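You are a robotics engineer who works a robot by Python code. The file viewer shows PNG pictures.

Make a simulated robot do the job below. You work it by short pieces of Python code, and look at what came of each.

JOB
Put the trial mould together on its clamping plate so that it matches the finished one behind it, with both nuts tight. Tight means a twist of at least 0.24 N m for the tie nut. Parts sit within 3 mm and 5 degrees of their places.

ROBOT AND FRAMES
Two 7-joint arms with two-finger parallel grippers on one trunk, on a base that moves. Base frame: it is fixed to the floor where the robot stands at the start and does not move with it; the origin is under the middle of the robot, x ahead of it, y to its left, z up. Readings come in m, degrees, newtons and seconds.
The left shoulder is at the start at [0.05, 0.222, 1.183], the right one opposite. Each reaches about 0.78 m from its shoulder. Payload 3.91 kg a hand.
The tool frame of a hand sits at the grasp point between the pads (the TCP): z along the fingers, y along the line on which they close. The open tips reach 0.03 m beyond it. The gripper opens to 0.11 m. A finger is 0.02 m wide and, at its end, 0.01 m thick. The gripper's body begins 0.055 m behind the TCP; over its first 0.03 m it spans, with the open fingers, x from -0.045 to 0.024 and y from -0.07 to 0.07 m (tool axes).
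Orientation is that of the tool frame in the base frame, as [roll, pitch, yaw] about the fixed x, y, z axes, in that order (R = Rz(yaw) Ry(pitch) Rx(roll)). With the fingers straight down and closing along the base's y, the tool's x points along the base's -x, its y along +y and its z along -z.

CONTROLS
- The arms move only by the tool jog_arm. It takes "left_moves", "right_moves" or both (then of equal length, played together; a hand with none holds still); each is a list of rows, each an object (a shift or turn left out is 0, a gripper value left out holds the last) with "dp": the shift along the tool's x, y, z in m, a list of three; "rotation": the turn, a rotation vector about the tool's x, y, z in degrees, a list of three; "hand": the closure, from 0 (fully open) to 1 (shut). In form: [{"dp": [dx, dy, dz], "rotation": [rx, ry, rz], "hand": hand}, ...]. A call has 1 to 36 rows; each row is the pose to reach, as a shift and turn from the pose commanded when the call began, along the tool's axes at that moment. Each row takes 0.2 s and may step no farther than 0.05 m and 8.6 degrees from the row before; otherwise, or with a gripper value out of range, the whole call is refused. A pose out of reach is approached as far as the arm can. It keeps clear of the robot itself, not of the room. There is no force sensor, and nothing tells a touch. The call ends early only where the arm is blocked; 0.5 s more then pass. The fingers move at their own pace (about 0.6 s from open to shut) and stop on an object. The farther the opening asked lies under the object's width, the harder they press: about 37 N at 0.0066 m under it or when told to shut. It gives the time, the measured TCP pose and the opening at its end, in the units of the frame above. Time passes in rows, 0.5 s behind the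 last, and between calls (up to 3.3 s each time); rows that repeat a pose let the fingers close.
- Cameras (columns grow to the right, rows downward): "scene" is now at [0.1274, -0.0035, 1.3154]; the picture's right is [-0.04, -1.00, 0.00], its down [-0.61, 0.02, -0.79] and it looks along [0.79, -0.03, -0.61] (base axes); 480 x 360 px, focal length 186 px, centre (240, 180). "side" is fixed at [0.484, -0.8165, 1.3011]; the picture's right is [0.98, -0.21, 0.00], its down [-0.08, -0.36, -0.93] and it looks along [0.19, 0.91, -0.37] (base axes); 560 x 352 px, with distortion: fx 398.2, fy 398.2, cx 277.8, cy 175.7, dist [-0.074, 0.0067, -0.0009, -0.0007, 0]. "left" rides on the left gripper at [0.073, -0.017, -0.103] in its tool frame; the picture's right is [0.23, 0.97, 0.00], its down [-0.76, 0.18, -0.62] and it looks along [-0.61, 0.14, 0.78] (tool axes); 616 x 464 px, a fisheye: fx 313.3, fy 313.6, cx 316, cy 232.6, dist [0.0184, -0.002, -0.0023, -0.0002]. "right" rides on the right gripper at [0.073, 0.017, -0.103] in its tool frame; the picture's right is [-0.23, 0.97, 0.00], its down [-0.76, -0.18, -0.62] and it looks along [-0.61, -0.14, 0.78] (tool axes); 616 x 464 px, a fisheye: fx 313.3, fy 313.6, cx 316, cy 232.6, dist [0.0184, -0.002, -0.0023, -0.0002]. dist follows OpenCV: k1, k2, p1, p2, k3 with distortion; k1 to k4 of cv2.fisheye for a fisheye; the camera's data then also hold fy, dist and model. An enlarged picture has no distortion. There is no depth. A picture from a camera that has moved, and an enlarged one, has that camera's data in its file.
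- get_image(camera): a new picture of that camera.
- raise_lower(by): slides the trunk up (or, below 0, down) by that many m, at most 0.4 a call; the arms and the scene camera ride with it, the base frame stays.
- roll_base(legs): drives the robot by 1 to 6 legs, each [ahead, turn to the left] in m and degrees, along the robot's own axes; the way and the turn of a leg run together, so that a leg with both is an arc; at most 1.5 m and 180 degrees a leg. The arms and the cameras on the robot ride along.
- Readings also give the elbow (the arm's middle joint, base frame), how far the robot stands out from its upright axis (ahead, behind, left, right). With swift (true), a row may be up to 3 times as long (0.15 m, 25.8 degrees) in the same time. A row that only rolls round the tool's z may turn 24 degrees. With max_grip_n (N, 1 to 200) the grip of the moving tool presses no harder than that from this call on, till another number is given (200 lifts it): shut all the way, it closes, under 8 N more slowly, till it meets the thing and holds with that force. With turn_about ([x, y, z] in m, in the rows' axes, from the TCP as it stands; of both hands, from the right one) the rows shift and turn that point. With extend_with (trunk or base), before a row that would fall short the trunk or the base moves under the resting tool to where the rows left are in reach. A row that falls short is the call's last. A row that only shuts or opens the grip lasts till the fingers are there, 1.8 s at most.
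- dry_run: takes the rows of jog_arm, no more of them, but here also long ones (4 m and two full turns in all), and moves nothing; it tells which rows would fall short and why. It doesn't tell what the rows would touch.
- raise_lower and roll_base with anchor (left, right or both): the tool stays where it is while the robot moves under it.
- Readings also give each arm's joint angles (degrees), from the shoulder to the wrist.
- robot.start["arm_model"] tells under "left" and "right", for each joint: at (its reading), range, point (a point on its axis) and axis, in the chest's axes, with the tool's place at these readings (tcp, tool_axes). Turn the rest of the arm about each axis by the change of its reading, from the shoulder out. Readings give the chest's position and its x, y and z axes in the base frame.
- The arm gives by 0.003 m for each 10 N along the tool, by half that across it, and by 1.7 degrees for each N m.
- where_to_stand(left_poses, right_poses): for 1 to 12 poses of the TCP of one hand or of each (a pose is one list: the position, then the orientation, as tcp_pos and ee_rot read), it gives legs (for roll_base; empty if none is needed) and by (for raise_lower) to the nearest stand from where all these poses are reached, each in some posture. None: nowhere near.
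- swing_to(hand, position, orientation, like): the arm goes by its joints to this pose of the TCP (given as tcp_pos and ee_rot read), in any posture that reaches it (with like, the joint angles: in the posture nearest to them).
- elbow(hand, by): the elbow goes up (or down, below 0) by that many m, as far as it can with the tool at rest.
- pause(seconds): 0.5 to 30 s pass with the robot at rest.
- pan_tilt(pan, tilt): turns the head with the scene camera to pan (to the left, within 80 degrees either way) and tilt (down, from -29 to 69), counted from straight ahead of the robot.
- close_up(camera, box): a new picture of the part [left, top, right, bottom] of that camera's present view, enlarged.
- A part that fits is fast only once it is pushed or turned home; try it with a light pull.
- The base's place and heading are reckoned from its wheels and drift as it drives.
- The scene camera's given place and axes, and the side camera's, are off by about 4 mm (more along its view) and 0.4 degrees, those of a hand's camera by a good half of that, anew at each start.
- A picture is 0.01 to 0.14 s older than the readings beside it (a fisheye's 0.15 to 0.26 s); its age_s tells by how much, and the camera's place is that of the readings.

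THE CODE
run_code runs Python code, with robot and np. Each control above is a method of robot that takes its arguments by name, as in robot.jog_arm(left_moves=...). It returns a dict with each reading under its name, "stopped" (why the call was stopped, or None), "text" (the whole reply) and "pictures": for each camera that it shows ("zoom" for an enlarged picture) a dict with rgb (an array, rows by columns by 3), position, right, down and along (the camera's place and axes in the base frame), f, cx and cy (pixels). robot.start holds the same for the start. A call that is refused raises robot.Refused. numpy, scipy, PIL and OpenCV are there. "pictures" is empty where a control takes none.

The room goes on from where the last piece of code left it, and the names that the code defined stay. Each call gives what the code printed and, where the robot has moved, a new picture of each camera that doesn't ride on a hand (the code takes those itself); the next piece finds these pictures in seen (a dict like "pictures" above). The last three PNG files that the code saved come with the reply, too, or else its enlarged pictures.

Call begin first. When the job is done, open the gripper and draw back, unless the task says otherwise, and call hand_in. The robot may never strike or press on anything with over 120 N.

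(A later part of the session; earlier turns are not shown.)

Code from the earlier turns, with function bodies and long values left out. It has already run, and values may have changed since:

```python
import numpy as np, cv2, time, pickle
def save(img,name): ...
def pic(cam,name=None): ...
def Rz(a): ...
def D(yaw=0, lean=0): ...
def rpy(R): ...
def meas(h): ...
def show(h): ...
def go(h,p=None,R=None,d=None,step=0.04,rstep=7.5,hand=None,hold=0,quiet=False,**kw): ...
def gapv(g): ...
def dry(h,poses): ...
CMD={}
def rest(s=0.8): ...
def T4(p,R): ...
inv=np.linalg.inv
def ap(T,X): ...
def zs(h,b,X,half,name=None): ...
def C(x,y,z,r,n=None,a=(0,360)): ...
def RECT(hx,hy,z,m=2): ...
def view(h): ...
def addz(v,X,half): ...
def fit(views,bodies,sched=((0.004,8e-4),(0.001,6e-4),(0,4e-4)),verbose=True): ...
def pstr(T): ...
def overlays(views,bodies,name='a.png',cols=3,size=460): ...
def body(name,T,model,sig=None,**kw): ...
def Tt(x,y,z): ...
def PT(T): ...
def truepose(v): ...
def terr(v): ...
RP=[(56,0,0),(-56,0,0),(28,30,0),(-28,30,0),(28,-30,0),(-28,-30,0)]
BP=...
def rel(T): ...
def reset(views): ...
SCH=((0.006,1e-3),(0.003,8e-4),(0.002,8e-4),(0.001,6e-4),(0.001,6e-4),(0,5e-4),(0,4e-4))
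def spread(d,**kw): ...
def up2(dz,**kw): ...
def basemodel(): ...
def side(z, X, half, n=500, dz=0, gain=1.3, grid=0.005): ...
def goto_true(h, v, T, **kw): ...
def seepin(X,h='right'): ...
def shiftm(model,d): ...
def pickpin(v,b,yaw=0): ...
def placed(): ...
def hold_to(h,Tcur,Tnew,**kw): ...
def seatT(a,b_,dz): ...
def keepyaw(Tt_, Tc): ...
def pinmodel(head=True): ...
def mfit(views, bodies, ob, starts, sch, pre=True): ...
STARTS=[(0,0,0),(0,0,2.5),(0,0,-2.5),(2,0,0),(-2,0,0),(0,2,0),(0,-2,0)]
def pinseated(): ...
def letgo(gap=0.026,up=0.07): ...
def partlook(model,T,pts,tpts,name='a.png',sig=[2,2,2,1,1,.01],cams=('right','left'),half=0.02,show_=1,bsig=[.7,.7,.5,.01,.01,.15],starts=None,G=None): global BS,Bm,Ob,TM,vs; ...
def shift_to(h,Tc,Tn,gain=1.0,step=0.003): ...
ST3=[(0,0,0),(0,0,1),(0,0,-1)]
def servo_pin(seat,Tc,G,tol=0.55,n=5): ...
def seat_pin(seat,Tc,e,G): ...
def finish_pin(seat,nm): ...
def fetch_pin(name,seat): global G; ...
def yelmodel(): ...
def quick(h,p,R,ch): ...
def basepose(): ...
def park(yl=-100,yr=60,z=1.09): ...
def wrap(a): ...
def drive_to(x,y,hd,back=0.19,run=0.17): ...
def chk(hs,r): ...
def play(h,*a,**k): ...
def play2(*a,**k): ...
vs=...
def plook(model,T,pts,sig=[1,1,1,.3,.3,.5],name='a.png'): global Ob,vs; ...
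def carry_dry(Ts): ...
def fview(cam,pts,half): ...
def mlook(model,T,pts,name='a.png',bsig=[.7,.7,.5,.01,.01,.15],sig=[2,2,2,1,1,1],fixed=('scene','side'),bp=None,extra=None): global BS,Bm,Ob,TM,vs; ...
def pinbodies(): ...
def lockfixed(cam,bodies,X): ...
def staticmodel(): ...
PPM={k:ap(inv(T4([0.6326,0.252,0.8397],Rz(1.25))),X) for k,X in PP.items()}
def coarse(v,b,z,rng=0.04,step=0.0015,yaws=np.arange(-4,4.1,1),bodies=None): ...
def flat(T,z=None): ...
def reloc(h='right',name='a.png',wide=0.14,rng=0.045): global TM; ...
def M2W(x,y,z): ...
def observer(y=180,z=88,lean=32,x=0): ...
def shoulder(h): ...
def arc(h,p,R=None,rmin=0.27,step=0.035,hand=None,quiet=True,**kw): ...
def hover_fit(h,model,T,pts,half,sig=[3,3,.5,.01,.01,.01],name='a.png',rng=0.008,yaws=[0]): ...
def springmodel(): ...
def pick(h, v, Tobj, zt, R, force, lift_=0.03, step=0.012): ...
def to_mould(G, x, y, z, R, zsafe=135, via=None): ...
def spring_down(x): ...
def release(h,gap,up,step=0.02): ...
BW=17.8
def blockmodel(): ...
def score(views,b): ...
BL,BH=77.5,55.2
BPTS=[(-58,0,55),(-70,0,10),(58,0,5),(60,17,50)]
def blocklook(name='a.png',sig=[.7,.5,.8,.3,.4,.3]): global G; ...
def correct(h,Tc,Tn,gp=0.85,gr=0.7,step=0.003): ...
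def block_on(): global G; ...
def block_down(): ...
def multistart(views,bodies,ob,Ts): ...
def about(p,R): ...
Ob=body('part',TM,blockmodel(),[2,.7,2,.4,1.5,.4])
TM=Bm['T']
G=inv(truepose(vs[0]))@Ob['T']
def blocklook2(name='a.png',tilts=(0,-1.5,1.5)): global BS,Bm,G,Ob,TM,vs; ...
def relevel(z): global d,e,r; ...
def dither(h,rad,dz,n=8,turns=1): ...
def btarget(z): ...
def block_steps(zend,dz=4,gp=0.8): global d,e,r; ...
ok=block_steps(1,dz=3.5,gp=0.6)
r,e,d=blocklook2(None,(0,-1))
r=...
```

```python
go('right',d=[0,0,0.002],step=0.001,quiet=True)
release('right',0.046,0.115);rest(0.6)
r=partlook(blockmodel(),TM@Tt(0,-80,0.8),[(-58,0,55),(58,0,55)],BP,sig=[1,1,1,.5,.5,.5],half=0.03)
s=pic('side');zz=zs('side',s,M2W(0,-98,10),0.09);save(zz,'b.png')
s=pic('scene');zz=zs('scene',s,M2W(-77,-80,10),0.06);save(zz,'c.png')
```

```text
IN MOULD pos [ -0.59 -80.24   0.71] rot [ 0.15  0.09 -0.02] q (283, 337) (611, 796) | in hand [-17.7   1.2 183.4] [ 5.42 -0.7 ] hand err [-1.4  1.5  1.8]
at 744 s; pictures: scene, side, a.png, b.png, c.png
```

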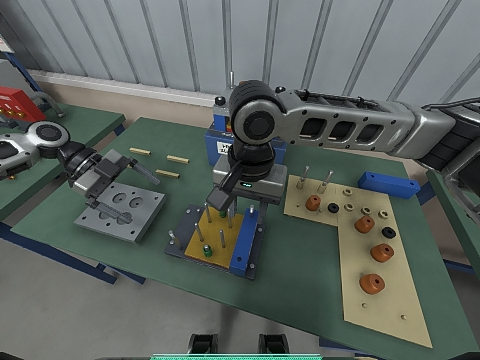

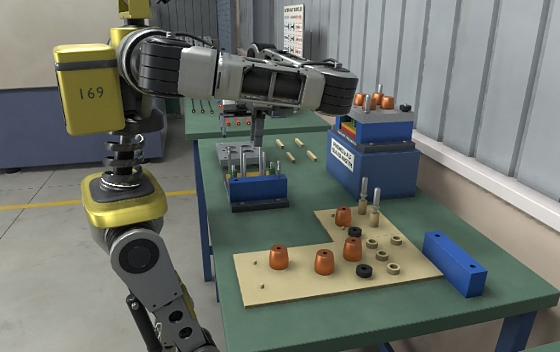

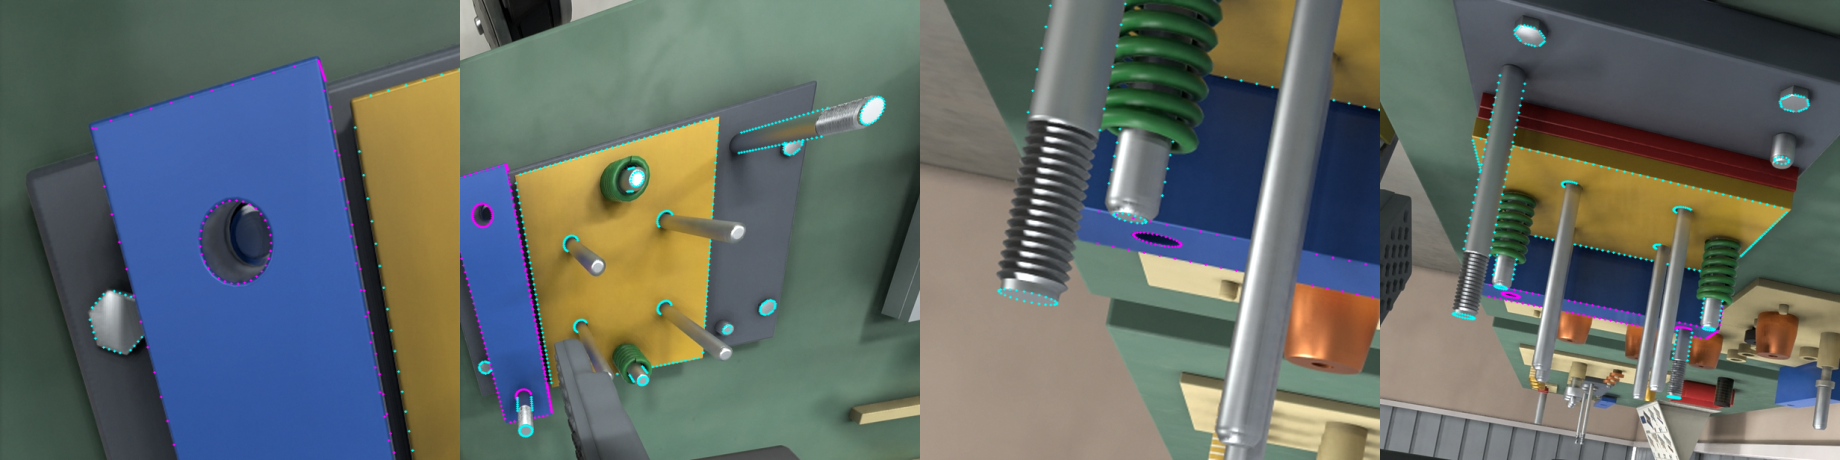

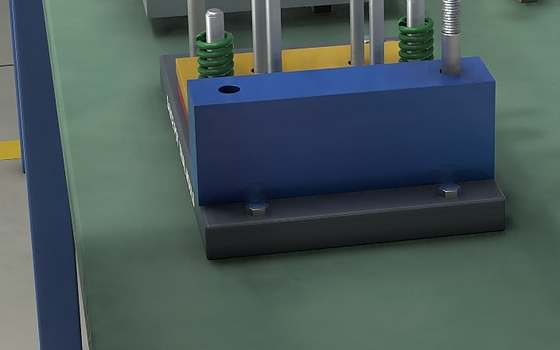

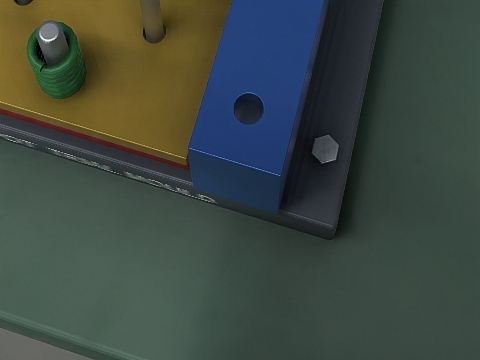

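```python
BH=56.0
BLK=[(-0.55,-80.2,0)]
_static0=staticmodel
def staticmodel():
    P,S=_static0()
    for b in BLK:
        m=blockmodel();m=shiftm((RECT(BL,BW,BH)+[C(s*58,0,BH,5.6) for s in(1,-1)],m[1]),np.array(b)*1e-3);P=P+m[0];S=S+m[1]
    return P,S
print({k:np.round(np.array(v)*1e3,1) for k,v in PPM.items()})
print(BL,BW,BPTS,BP,RP,STARTS,SCH,ST3)
h2=ap(TM,PPM['blk2hole']);print(h2, shoulder('right'))
s=pic('scene');z=zs('scene',s,h2+[0,-0.058,-0.02],0.12);save(z,'a.png')
s2=pic('side');z2=zs('side',s2,h2+[0,-0.058,-0.02],0.09);save(z2,'b.png')
c=h2+[0,-0.058,0]
for yaw in(90,-90):
    print(yaw,dry('right',[(CMD['right'][0]+[0,0,0.03],CMD['right'][1]),([c[0],c[1],1.02],D(yaw/2)),([c[0],c[1],1.0],D(yaw)),([c[0],c[1],0.886],D(yaw))]))
```

```text
{'pA': array([ 205.3, -365.8,   91. ]), 'pB': array([ 204.9, -415.8,   91.2]), 'pC': array([ 205.1, -466.2,   91.5]), 'pD': array([ 265.3, -365.8,   91.4]), 'cupA': array([ 205.2, -365.5,   -4.2]), 'spring2': array([ 245.9, -470.2,   17.3]), 'nut1': array([ 184.8, -316.8,    3.5]), 'core3': array([ 144.1, -397.3,   30.3]), 'core4': array([ 180.8, -253.7,   28.5]), 'blk2hole': array([ 321.3, -432.8,   34.7]), 'matcorner': array([ 300.3, -501.4,  -15.7]), 'pil1': array([ 250.8, -280.1,   86.2]), 'spring1': array([  -3.1, -458.9,   20.8]), 'blk1a': array([  -3.6, -544. ,   36.9]), 'blk1b': array([ 111.1, -541.8,   37. ]), 'core2': array([  71.5, -428.8,   29.1]), 'nut2': array([ 141.1, -463.9,    5.5]), 'peg': array([ -59. , -454.8,   -7. ]), 'core1': array([ -12.2, -391.2,   29.1])}
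77.5 17.8 [(-58, 0, 55), (-70, 0, 10), (58, 0, 5), (60, 17, 50)] [(58, 80, 8), (-58, -80, 8), (50, 112, 4), (-50, 112, 4), (50, -112, 4), (-50, -112, 4), (-58, 80, 100), (58, -80, 100), (-58, 80, 25), (58, -80, 25), (56, 0, 20), (-56, 0, 20)] [(56, 0, 0), (-56, 0, 0), (28, 30, 0), (-28, 30, 0), (28, -30, 0), (-28, -30, 0)] [(0, 0, 0), (0, 0, 2.5), (0, 0, -2.5), (2, 0, 0), (-2, 0, 0), (0, 2, 0), (0, -2, 0)] ((0.006, 0.001), (0.003, 0.0008), (0.002, 0.0008), (0.001, 0.0006), (0.001, 0.0006), (0, 0.0005), (0, 0.0004)) [(0, 0, 0), (0, 0, 1), (0, 0, -1)]
[ 0.9347 -0.1717  0.8758] [ 0.4139 -0.1013  1.2203]
90 every row is in reach
-90 every row is in reach
at 744 s; pictures: scene, side, a.png, b.png
```

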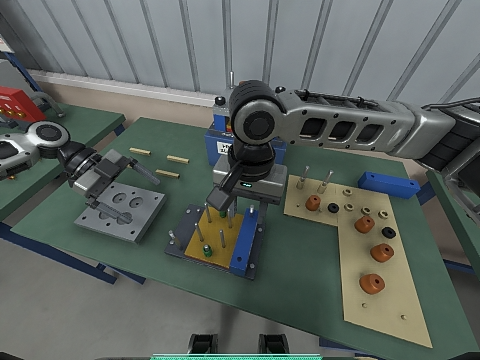

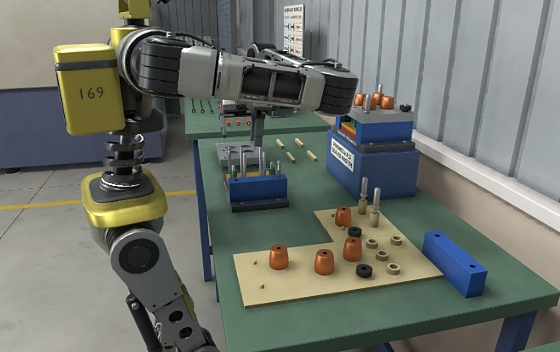

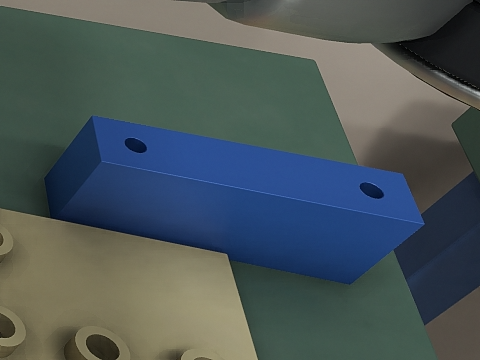

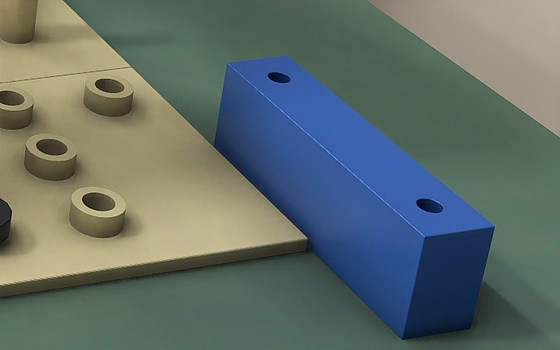

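```python
p=CMD['right'][0]
go('right',[p[0],p[1],1.04],quiet=True)
arc('right',M2W(90,-280,200),TM[:3,:3]@D(-35),hand=gapv(0.07))
arc('right',[c[0],c[1],0.975],TM[:3,:3]@D(-90));rest(0.6);show('right')
Tb=T4([c[0],c[1],0.820],TM[:3,:3]@Rz(-90))
v,b=hover_fit('right',blockmodel(),Tb,[(-58,0,56),(58,0,56),(0,0,56)],0.09,sig=[3,3,.7,.01,.01,2],rng=0.015,yaws=[-4,-2,0,2,4])
```

```text
right t=751 pos [ 0.9361 -0.2301  0.9761] meas-cmd mm [ 1.4 -0.4  1.1] rot [-0.05  0.05  0.02] gap 0.0697 q [76.3, 57.3, -76.4, 54.9, 82.7, -87.4, 102.4] stopped None
found pos [ 934.94 -228.85  820.13] rot [  0.06  -0.05 -88.81] (209, 245) moved [0.2 0.9 0.1] hand err [-0.1  0.5  1. ]
at 751 s; pictures: scene, side, a.png
```

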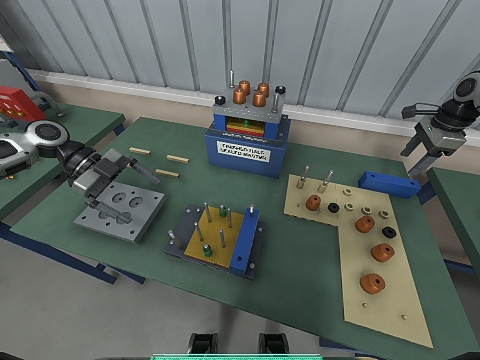

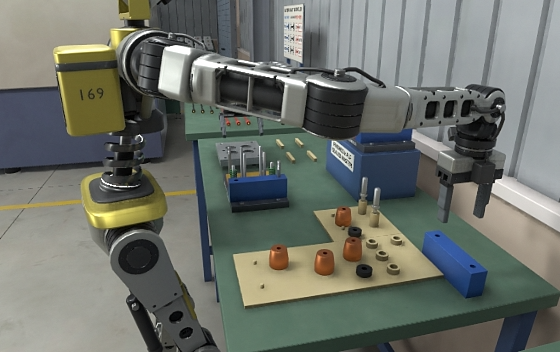

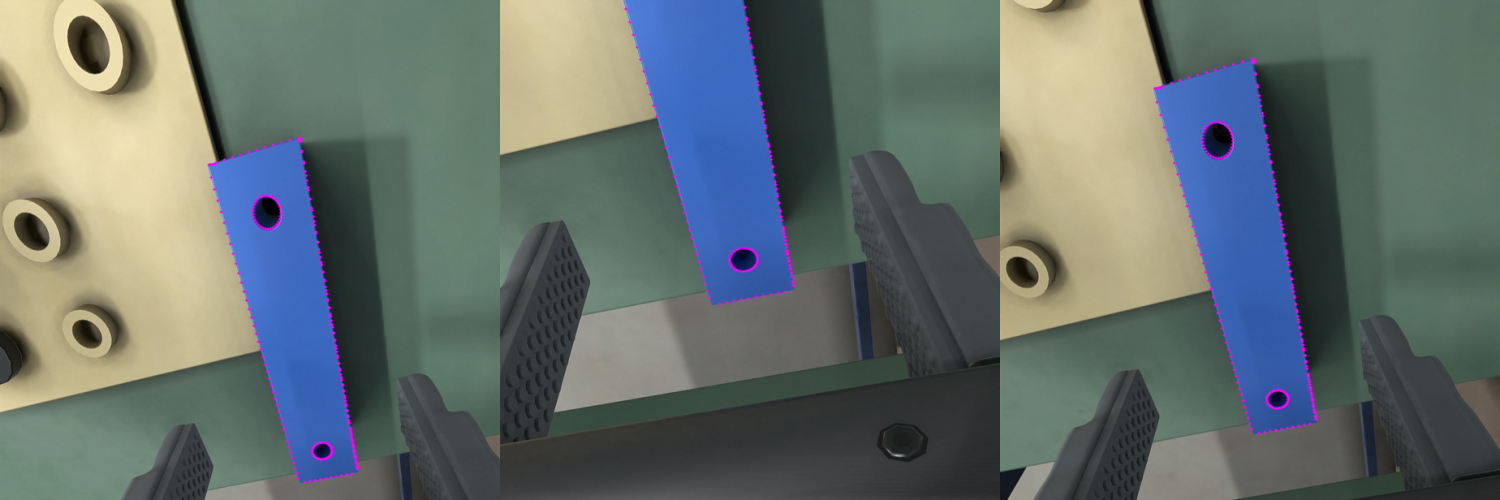

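```python
Tb=flat(b['T'],0.820)
G=pick('right',v,Tb,0.064,Tb[:3,:3]@D(0),200,lift_=0.05,step=0.015);rest(0.6);show('right')
print(pstr(G))
v=view('right');T=T4(*meas('right'))@G
for X in[(-58,0,56),(0,0,56)]: addz(v,ap(T,np.array(X)*1e-3),0.05)
b2=body('part',T,blockmodel(),[1.5,.6,1.5,.4,1.5,.4]);v['sig']=v['sig']*0.01
fit([v],[b2],SCH[1:]);overlays([v],[b2],'a.png');G=inv(truepose(v))@b2['T'];print(pstr(G))
go('left',M2W(0,260,150),TM[:3,:3]@D(-90,45),quiet=False)
```

```text
right t=755 pos [ 0.9356 -0.2291  0.8847] meas-cmd mm [0.6 0.2 1.7] rot [-0.2  -0.1   0.06] gap 0.0355 q [66.5, 51.8, -77.2, 45.7, 83.8, -75.3, 99.0] stopped None
right t=758 pos [ 0.9354 -0.2319  0.9337] meas-cmd mm [ 0.4 -2.6  0.7] rot [-0.19 -0.3   0.06] gap 0.0355 q [70.8, 55.6, -75.7, 52.0, 82.5, -81.4, 101.5] stopped None
pos [ 0.  0. 64.] rot [-180.    0. -180.]
  view right shift [ 0. -0.  0.] rot 0.00 {'part': '112/126'}
  body part pos [ 935.53 -230.01  868.43] rot [  0.17   0.16 -88.81] sd [0.21 0.05 0.2  0.05 0.22 0.05]
pos [ 1.16  0.08 64.83] rot [179.58  -0.11 179.96]
left t=760 pos [0.5942 0.5151 0.9892] meas-cmd mm [-0.2  3.  -1. ] rot [-0.16  0.26 -0.19] gap 0.11 q [55.4, 69.0, -62.9, 85.4, 124.1, -86.6, -95.7] stopped None
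at 760 s; pictures: scene, side, a.png
```

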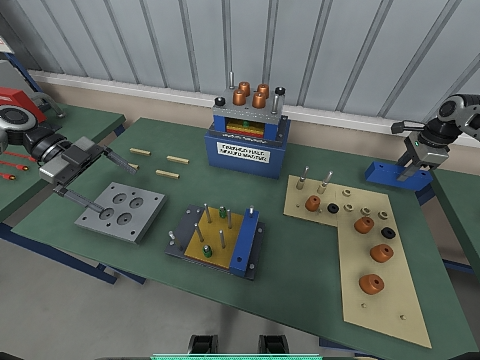

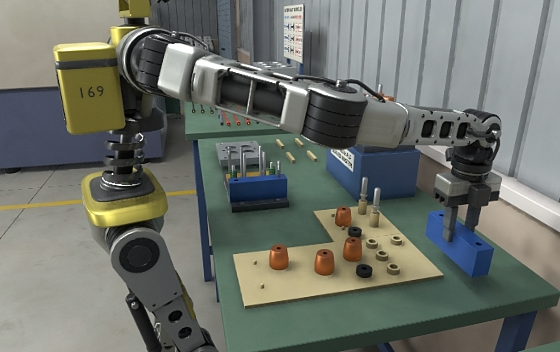

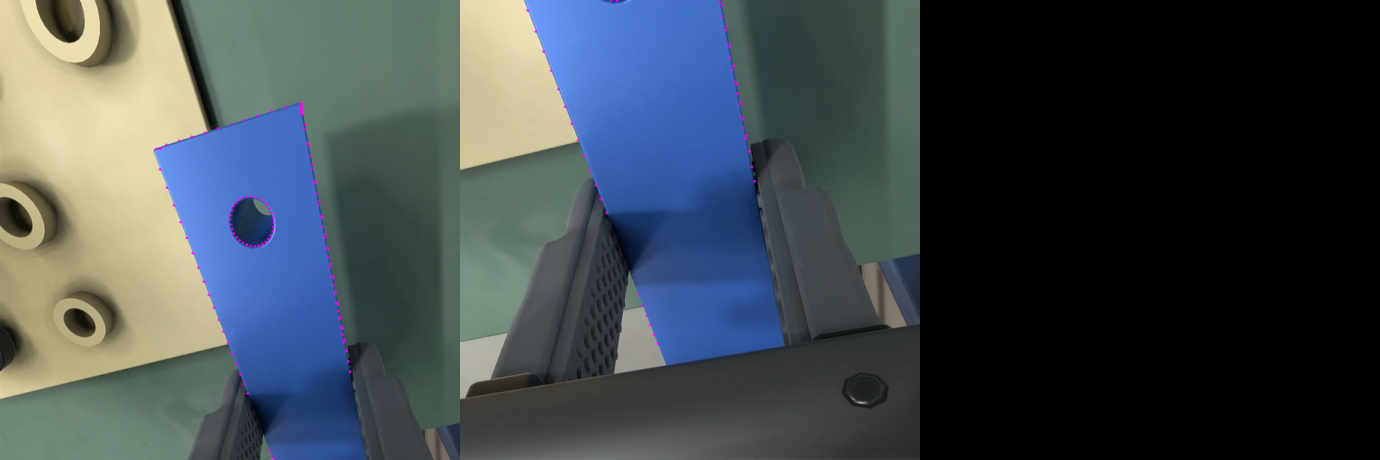

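```python
p=CMD['right'][0]
go('right',[p[0],p[1],1.04],step=0.025,quiet=True)
arc('right',M2W(100,-300,200),TM[:3,:3]@D(-45),step=0.03)
arc('right',M2W(0,-60,200),TM[:3,:3]@D(0),step=0.03)
RODX=-58;BY=80;BIAS=[0,0]
Tn=TM@Tt(0,BY,125)@inv(G);go('right',Tn[:3,3]+[0,0,0.01],Tn[:3,:3],step=0.025,quiet=True)
Tn=TM@Tt(0,BY,110)@inv(G);go('right',*PT(Tn),step=0.012,quiet=True)
go('left',M2W(0,245,135),TM[:3,:3]@D(-90,45),quiet=True);rest(0.6);show('right')
BPTS=[(-58,0,56),(-58,17,5),(58,17,5),(0,17,28)]
r,e,d=blocklook2('a.png')
```

```text
right t=774 pos [0.5995 0.3313 1.0131] meas-cmd mm [-0.9 -0.4 -2.1] rot [-0.26 -0.24 -0.14] gap 0.0355 q [79.7, -10.0, -85.1, 81.3, 78.6, -94.9, 106.1] stopped None
pos [ -1.02  80.29 108.93] rot [ 0.48 -0.3  -0.  ] (175, 193) rod hole [ -1.02   0.3  108.62] dowel [-1.02  0.29] | in hand pitch 0.12 hand err [-1.4 -0.5 -0.9] [-0.12 -0.07 -0.03]
at 774 s; pictures: scene, side, a.png
```

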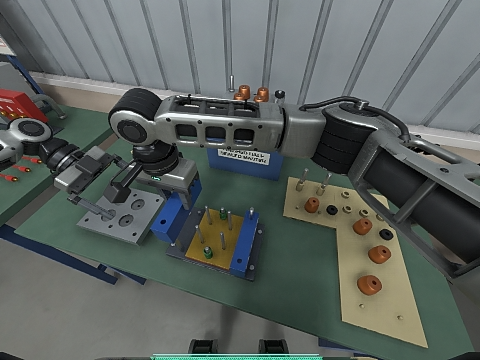

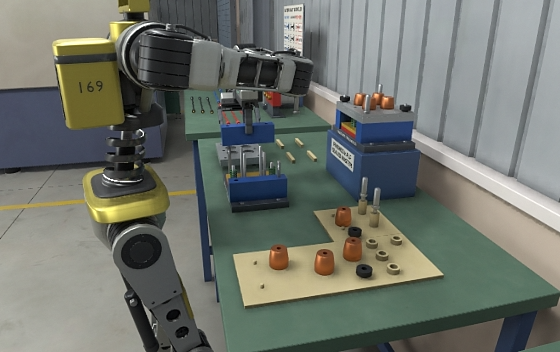

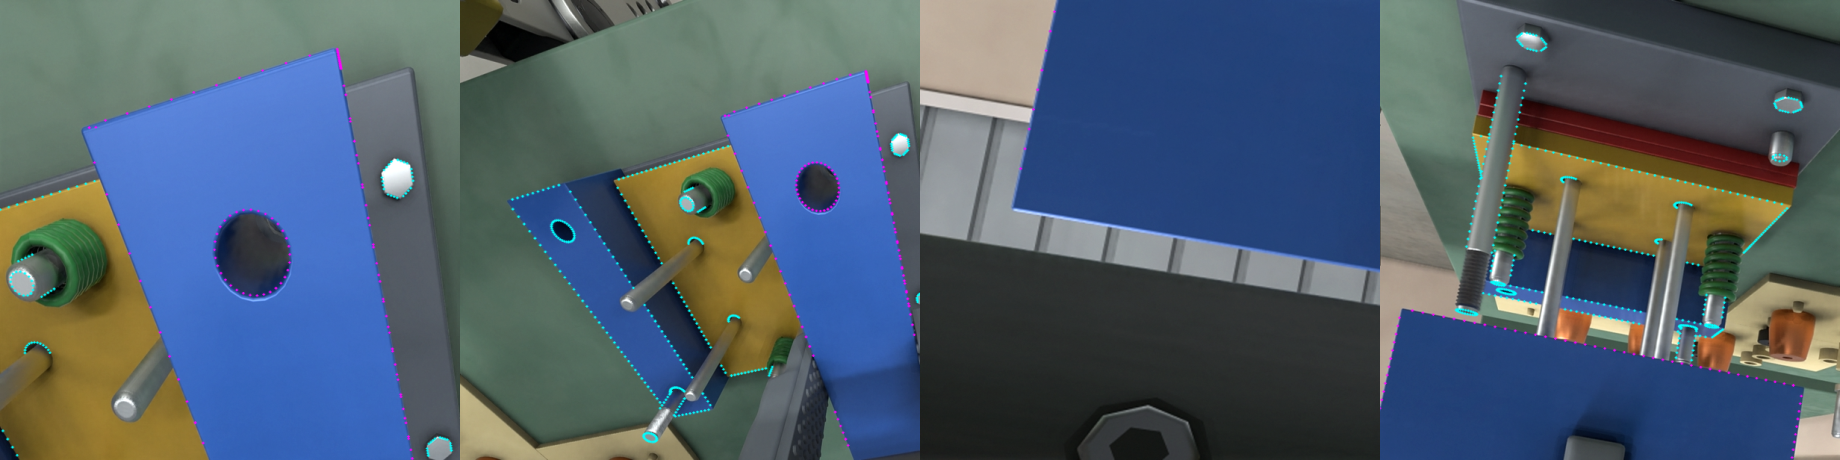

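```python
for z in(107,105):
    correct('right',Ob['T'],btarget(z),gp=0.9,gr=0.7,step=0.0015);rest(0.5);r,e,d=blocklook2('a.png',(0,))
if np.hypot(*e[:2])<0.8:
    ok=block_steps(82,dz=4.5,gp=0.7);print(ok)
```

```text
pos [ -0.36  80.72 107.05] rot [0.33 0.18 0.04] (170, 193) rod hole [ -0.36   0.68 107.24] dowel [-0.36  0.75] | in hand pitch 0.14 hand err [-0.9 -0.1 -0.6] [0.05 0.23 0.03]
pos [  0.87  80.38 105.2 ] rot [-0.2   0.06  0.01] (170, 194) rod hole [  0.87   0.37 105.26] dowel [0.87 0.39] | in hand pitch 0.15 hand err [-0.7  0.3 -0.9] [-0.25  0.23 -0.03]
at 777 s; pictures: scene, side, a.png
```

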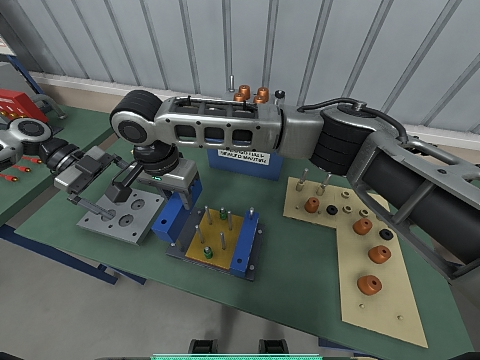

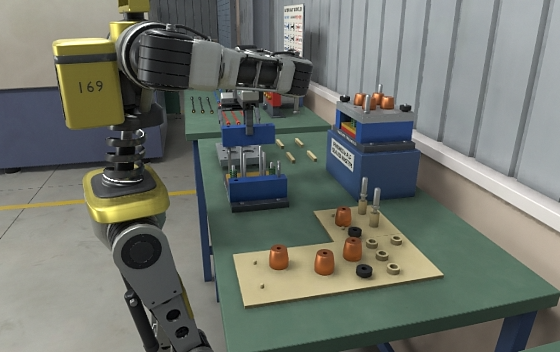

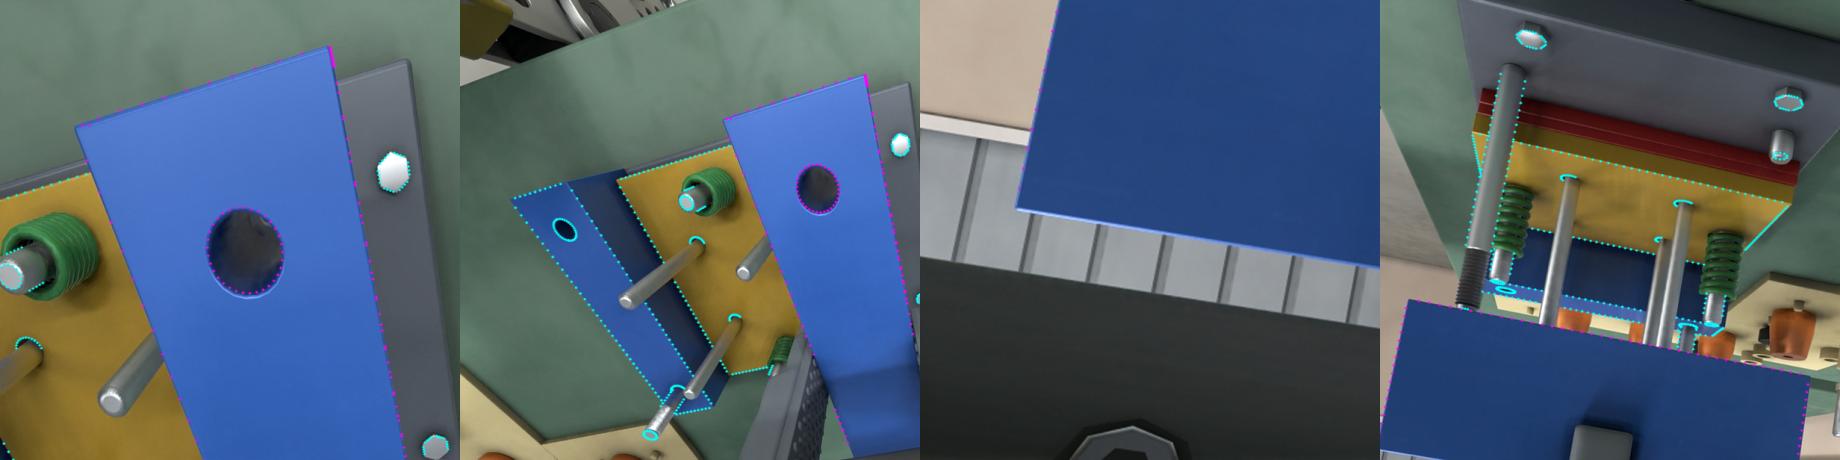

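```python
ok=block_steps(81,dz=4.2,gp=0.6);print(ok)
```

```text
pos [  0.41  79.61 100.72] rot [ 0.16 -0.49 -0.05] (250, 286) rod hole [  0.41  -0.34 100.23] dowel [ 0.41 -0.44] | in hand pitch 0.26 hand err [-0.4 -0.5 -1.2] [-0.03 -0.15  0.  ]
pos [ 0.46 79.38 97.05] rot [ 0.32 -0.36 -0.24] (240, 287) rod hole [ 0.46 -0.38 96.68] dowel [ 0.46 -0.87] | in hand pitch 0.31 hand err [-0.4 -1.  -0.1] [ 0.19 -0.27 -0.16]
pos [ 0.72 79.9  93.73] rot [0.02 0.36 0.24] (203, 285) rod hole [ 0.73 -0.35 94.09] dowel [0.72 0.14] | in hand pitch 0.41 hand err [ 0.5 -0.6  0.3] [-0.06  0.32 -0.01]
pos [ 0.64 79.97 88.68] rot [-0.41  0.42  0.11] (249, 285) rod hole [ 0.64 -0.14 89.1 ] dowel [0.63 0.09] | in hand pitch 0.07 hand err [ 0.4 -0.4 -0.1] [-0.25  0.25  0.21]
pos [ 0.81 80.03 83.12] rot [-0.13  0.03 -0.12] (260, 303) rod hole [ 0.81  0.15 83.16] dowel [ 0.81 -0.09] | in hand pitch 0.17 hand err [ 1.1 -0.4 -1.3] [-0.22  0.21  0.04]
pos [ 0.06 79.79 82.41] rot [-0.06 -0.1  -0.05] (266, 313) rod hole [ 0.06 -0.17 82.32] dowel [ 0.06 -0.26] | in hand pitch 0.11 hand err [ 0.5 -0.3 -0.3] [-0.21  0.04  0.01]
pos [ 0.35 80.11 80.58] rot [-0.24 -0.   -0.07] (289, 336) rod hole [ 0.35  0.18 80.58] dowel [0.35 0.04] | in hand pitch 0.09 hand err [ 1.   0.3 -0.6] [-0.41  0.06  0.03]
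True
at 788 s; pictures: scene, side, a.png
```

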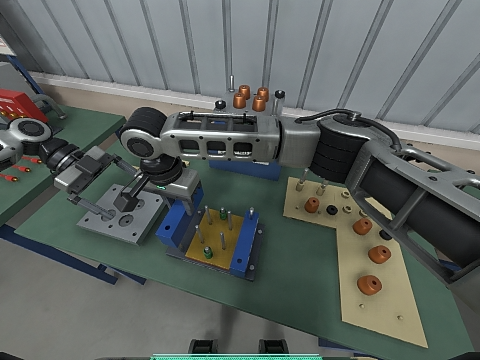

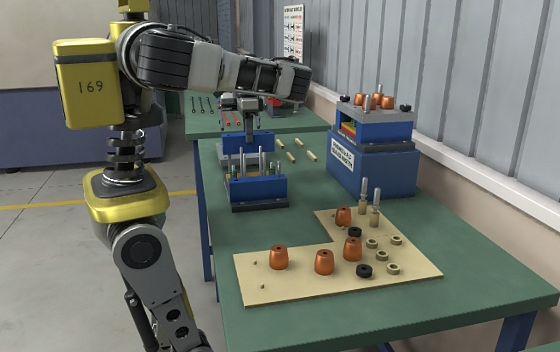

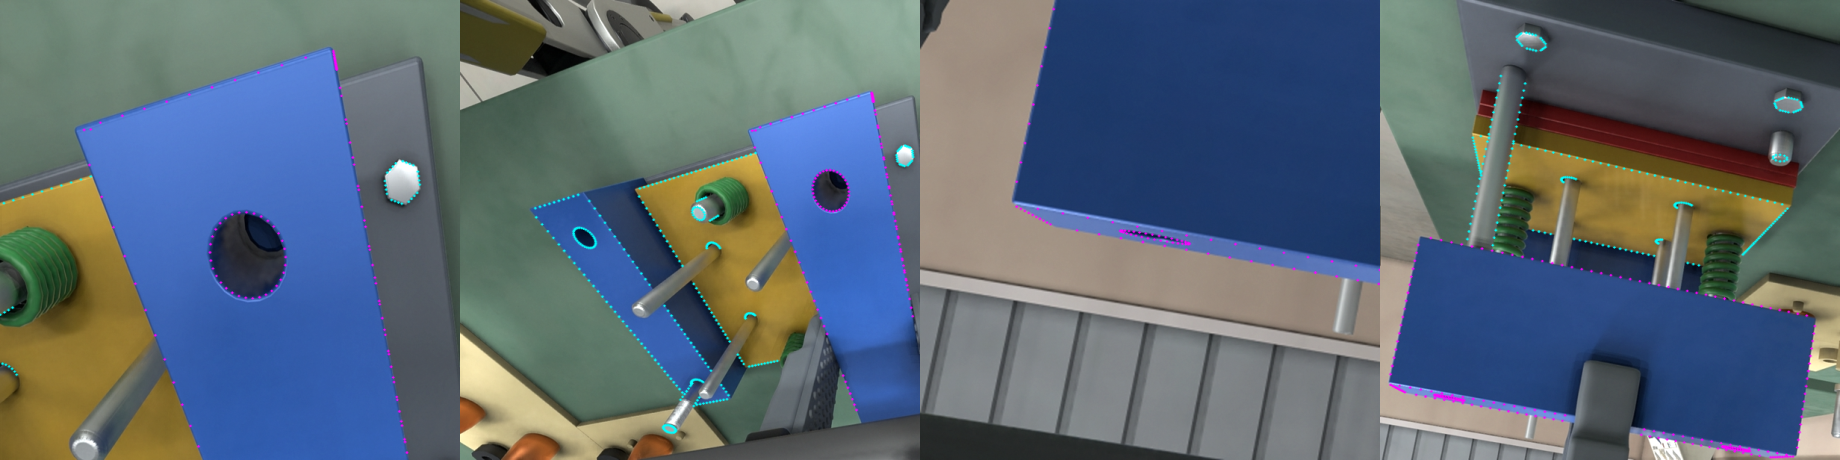

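```python
BIAS=[0.25,0.0]
ok=block_steps(70,dz=2.5,gp=0.6);print(ok)
```

```text
pos [-0.14 80.01 78.44] rot [-0.22 -0.05 -0.02] (290, 350) rod hole [-0.14  0.04 78.39] dowel [-0.14 -0.01] | in hand pitch 0.17 hand err [ 0.8  0.2 -0.3] [-0.54  0.07 -0.01]
pos [-0.36 80.03 77.66] rot [-0.09  0.37 -0.02] (307, 351) rod hole [-0.36  0.05 78.04] dowel [-0.36  0.01] | in hand pitch 0.04 hand err [ 0.2 -0.1  1.5] [-0.54  0.33  0.04]
pos [-0.42 79.82 76.86] rot [ 0.24  1.12 -0.07] (302, 352) rod hole [-0.41 -0.11 77.99] dowel [-0.43 -0.24] | in hand pitch -0.34 hand err [ 0.6 -0.4  3.1] [-0.3   0.92 -0.08]
catching
False
at 793 s; pictures: scene, side, a.png
```

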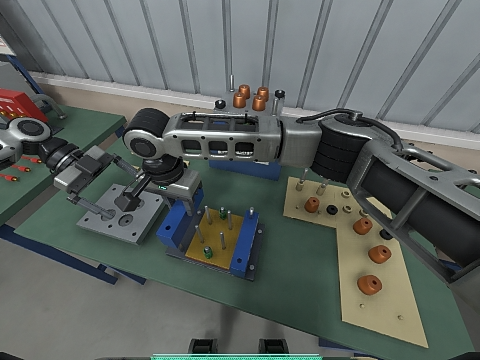

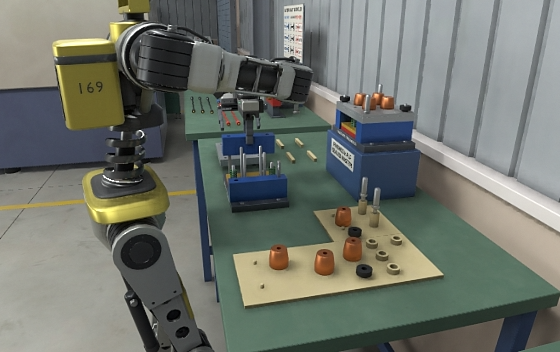

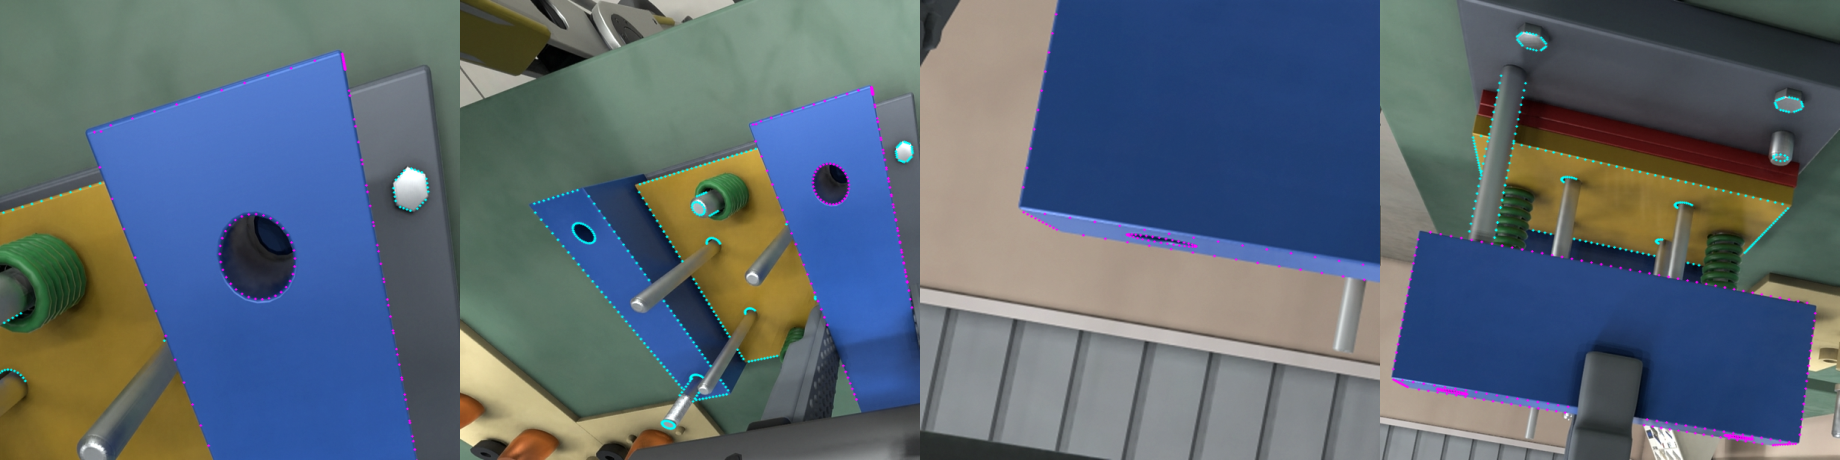

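```python
go('right',d=[0,0,0.006],step=0.002,quiet=True);rest(0.5);r,e,d=blocklook2(None,(0,1))
correct('right',Ob['T'],btarget(80.5),gp=0.8,gr=0.7,step=0.0015);rest(0.5);r,e,d=blocklook2(None,(0,1))
p0,R0c=CMD['right'];res={}
for k,dv in dict(xp=(2,0),xm=(-2,0),yp=(0,2),ym=(0,-2)).items():
    go('right',p0+np.r_[dv,0]*1e-3,step=0.002,quiet=True);rest(0.5);r,e,d=blocklook2(None,(0,));res[k]=e.copy()
go('right',p0,step=0.002,quiet=True);rest(0.5);r,e,d=blocklook2('a.png',(0,))
print('centre',(res['xp'][0]+res['xm'][0])/2,(res['yp'][1]+res['ym'][1])/2,'play',res['xp'][0]-res['xm'][0],res['yp'][1]-res['ym'][1])
```

```text
pos [-0.28 79.94 78.74] rot [ 0.09  0.29 -0.03] (299, 352) rod hole [-0.28 -0.03 79.03] dowel [-0.29 -0.09] | in hand pitch -0.30 hand err [ 0.3 -0.3 -1. ] [-0.41  0.13  0.02]
pos [ 0.05 80.16 80.4 ] rot [ 0.07  0.23 -0.02] (282, 339) rod hole [ 0.05  0.18 80.64] dowel [0.05 0.14] | in hand pitch -0.17 hand err [ 0.5 -0.2 -1.2] [-0.39  0.41 -0.03]
pos [ 0.64 80.45 80.78] rot [0.23 0.2  0.25] (289, 331) rod hole [ 0.64  0.2  80.99] dowel [0.64 0.71] | in hand pitch -0.33 hand err [-1.3  0.5 -0.6] [-0.2   0.22  0.23]
pos [-0.55 80.34 80.04] rot [ 0.21 -0.22 -0.01] (290, 338) rod hole [-0.55  0.34 79.81] dowel [-0.55  0.33] | in hand pitch -0.36 hand err [ 0.9  0.6 -1.5] [-0.22 -0.23 -0.04]
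pos [-0.63 81.55 79.8 ] rot [ 0.09 -0.05  0.09] (292, 339) rod hole [-0.63  1.46 79.75] dowel [-0.63  1.64] | in hand pitch -0.14 hand err [-0.6 -0.8 -1.7] [-0.34  0.15  0.04]
pos [ 0.18 79.81 79.91] rot [ 0.43  0.08 -0.25] (301, 339) rod hole [ 0.18  0.06 79.99] dowel [ 0.18 -0.44] | in hand pitch -0.29 hand err [-0.2  1.5 -1.6] [-0.01  0.13 -0.26]
pos [ 0.75 80.09 79.5 ] rot [0.13 0.02 0.06] (287, 340) rod hole [ 0.75  0.03 79.53] dowel [0.75 0.15] | in hand pitch -0.31 hand err [ 0.3 -0.  -2.1] [-0.31  0.04  0.03]
centre 0.04485302715114159 0.761576648785443 play 1.1926171324496693 1.404391492356794
at 803 s; pictures: scene, side, a.png
```

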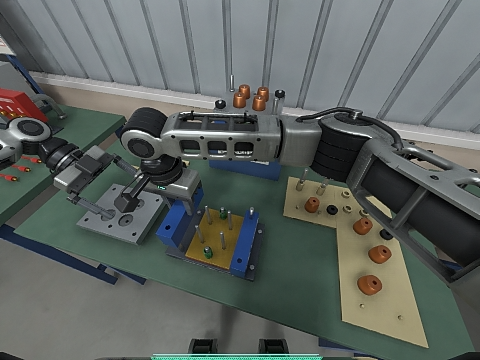

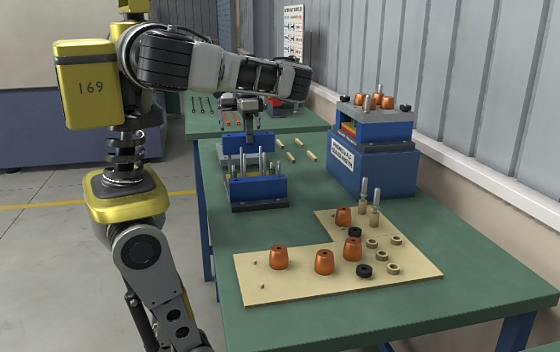

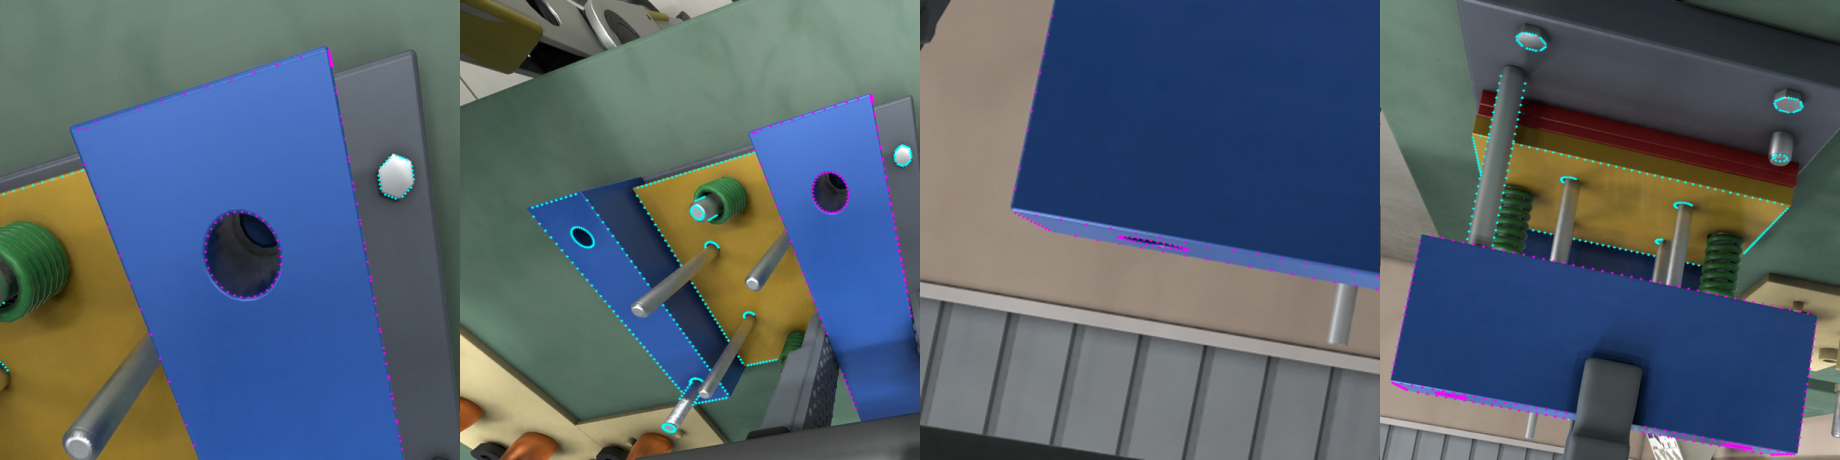

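```python
BIAS=[0.1,0.7]
for k in range(3):
    correct('right',Ob['T'],btarget(79.5),gp=0.8,gr=0.6,step=0.0015);rest(0.5);r,e,d=blocklook2(None,(0,))
    if np.hypot(e[0]-BIAS[0],e[1]-BIAS[1])<0.35: break
ok=block_steps(68,dz=3,gp=0.5);print(ok)
```

```text
pos [-0.07 79.93 79.87] rot [ 0.17 -0.04  0.1 ] (302, 338) rod hole [-0.07 -0.17 79.83] dowel [-0.07  0.03] | in hand pitch -0.29 hand err [ 0.4 -0.7 -1.8] [-0.18  0.02  0.09]
pos [-0.1  81.16 80.25] rot [ 0.12 -0.05  0.04] (276, 337) rod hole [-0.1   1.12 80.2 ] dowel [-0.1  1.2] | in hand pitch -0.17 hand err [ 0.5 -0.3 -1.1] [-0.14  0.1   0.12]
pos [ 0.61 81.32 78.83] rot [ 0.15 -0.01  0.06] (300, 342) rod hole [ 0.61  1.26 78.83] dowel [0.61 1.38] | in hand pitch -0.28 hand err [ 0.8  0.1 -1.2] [-0.02  0.01  0.19]
pos [ 0.43 80.58 75.85] rot [ 0.09 -0.02  0.07] (288, 351) rod hole [ 0.43  0.51 75.83] dowel [0.43 0.65] | in hand pitch -0.15 hand err [ 0.8 -0.6 -1.4] [0.   0.12 0.14]
pos [-0.16 80.25 73.32] rot [-0.35 -0.09  0.04] (303, 352) rod hole [-0.16  0.21 73.23] dowel [-0.16  0.29] | in hand pitch -0.29 hand err [-0.1 -0.4 -0.8] [-0.38 -0.12  0.22]
pos [-0.22 80.8  70.29] rot [ 0.11 -0.    0.06] (314, 352) rod hole [-0.22  0.74 70.28] dowel [-0.22  0.86] | in hand pitch -0.24 hand err [-0.1 -0.7 -1.2] [-0.13 -0.03  0.25]
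pos [-0.44 80.86 68.41] rot [0.11 0.03 0.05] (301, 352) rod hole [-0.44  0.81 68.44] dowel [-0.44  0.91] | in hand pitch -0.28 hand err [-0.5 -0.6 -0.8] [-0.05 -0.04  0.32]
True
at 813 s; pictures: scene, side, a.png
```

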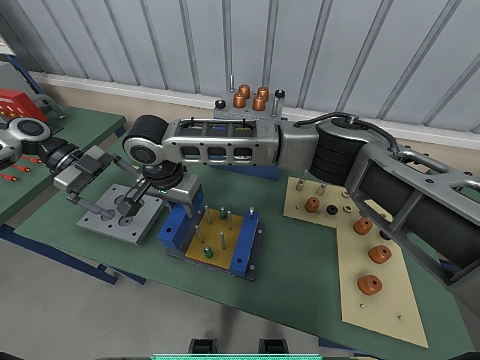

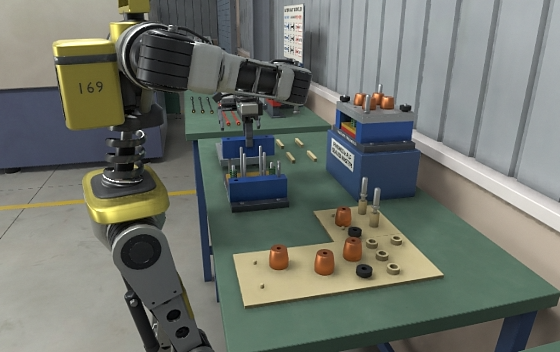

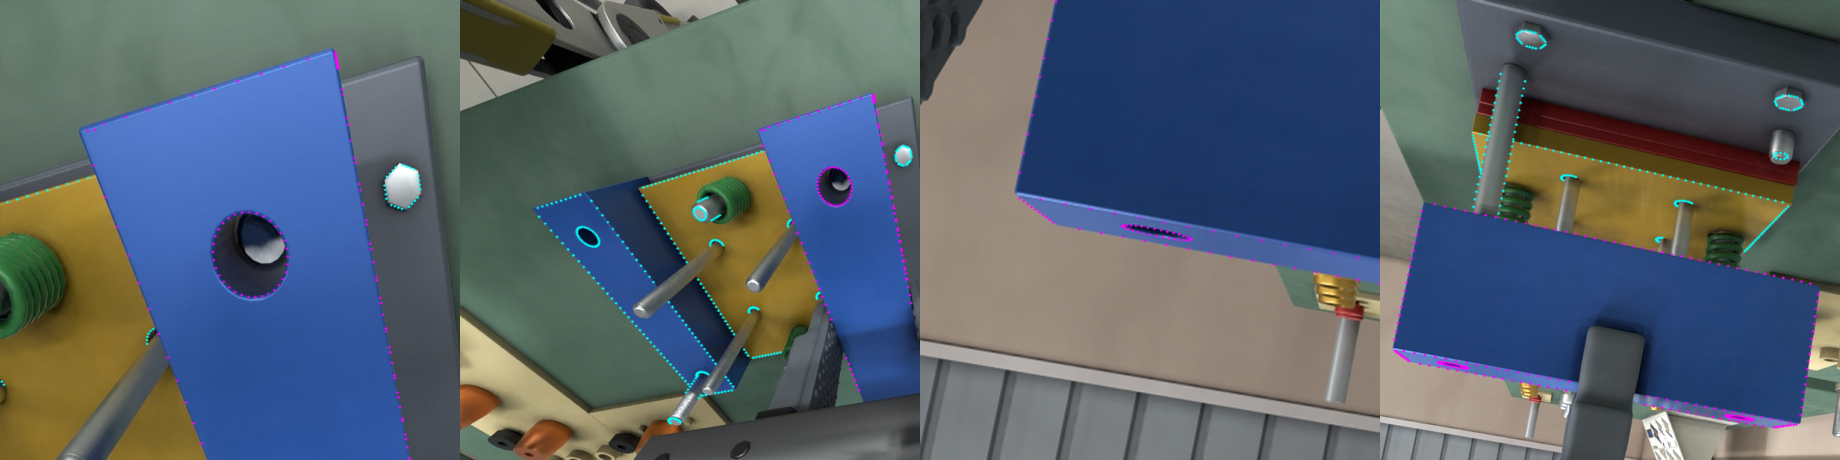

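```python
BIAS=[0.0,0.55]
ok=block_steps(13,dz=7,gp=0.5);print(ok)
```

```text
pos [-0.06 80.82 61.19] rot [-0.2   0.23 -0.35] (304, 353) rod hole [-0.06  1.17 61.43] dowel [-0.06  0.46] | in hand pitch -0.31 hand err [-0.2 -0.1 -0.8] [-0.29  0.15 -0.03]
pos [ 0.37 80.27 54.18] rot [-0.09  0.25  0.05] (306, 351) rod hole [ 0.37  0.22 54.44] dowel [0.37 0.32] | in hand pitch -0.30 hand err [ 0.6 -0.7 -0.5] [-0.29  0.31  0.19]
pos [ 0.11 80.18 47.71] rot [ 0.07 -0.23  0.04] (301, 351) rod hole [ 0.11  0.14 47.48] dowel [0.11 0.22] | in hand pitch -0.26 hand err [ 0.2 -0.8 -0.2] [-0.17  0.03  0.16]
pos [ 0.08 81.2  40.13] rot [ 0.16 -0.37  0.2 ] (295, 327) rod hole [ 0.08  1.   39.76] dowel [0.08 1.4 ] | in hand pitch -0.15 hand err [ 0.5 -0.3 -1.2] [-0.04 -0.14  0.05]
pos [ 0.39 80.14 34.39] rot [ 0.33 -0.25  0.14] (268, 324) rod hole [ 0.39 -0.01 34.13] dowel [0.39 0.28] | in hand pitch -0.30 hand err [ 0.5 -1.1  0.5] [ 0.23 -0.38  0.12]
pos [-0.63 80.05 27.47] rot [-0.23  0.13  0.01] (268, 324) rod hole [-0.63  0.04 27.61] dowel [-0.63  0.07] | in hand pitch -0.34 hand err [ 0.2 -1.4  0.6] [-0.12 -0.19  0.11]
pos [ 0.24 80.51 19.25] rot [-0.23  0.12  0.01] (256, 324) rod hole [ 0.24  0.5  19.37] dowel [0.24 0.52] | in hand pitch -0.36 hand err [ 1.2 -1.2 -0.9] [-0.27 -0.15  0.14]
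pos [ 0.21 80.14 13.59] rot [-0.22  0.15 -0.02] (252, 323) rod hole [ 0.21  0.16 13.74] dowel [0.21 0.12] | in hand pitch -0.36 hand err [ 0.8 -1.2 -0.4] [-0.4  -0.05  0.11]
True
at 831 s; pictures: scene, side, a.png
```

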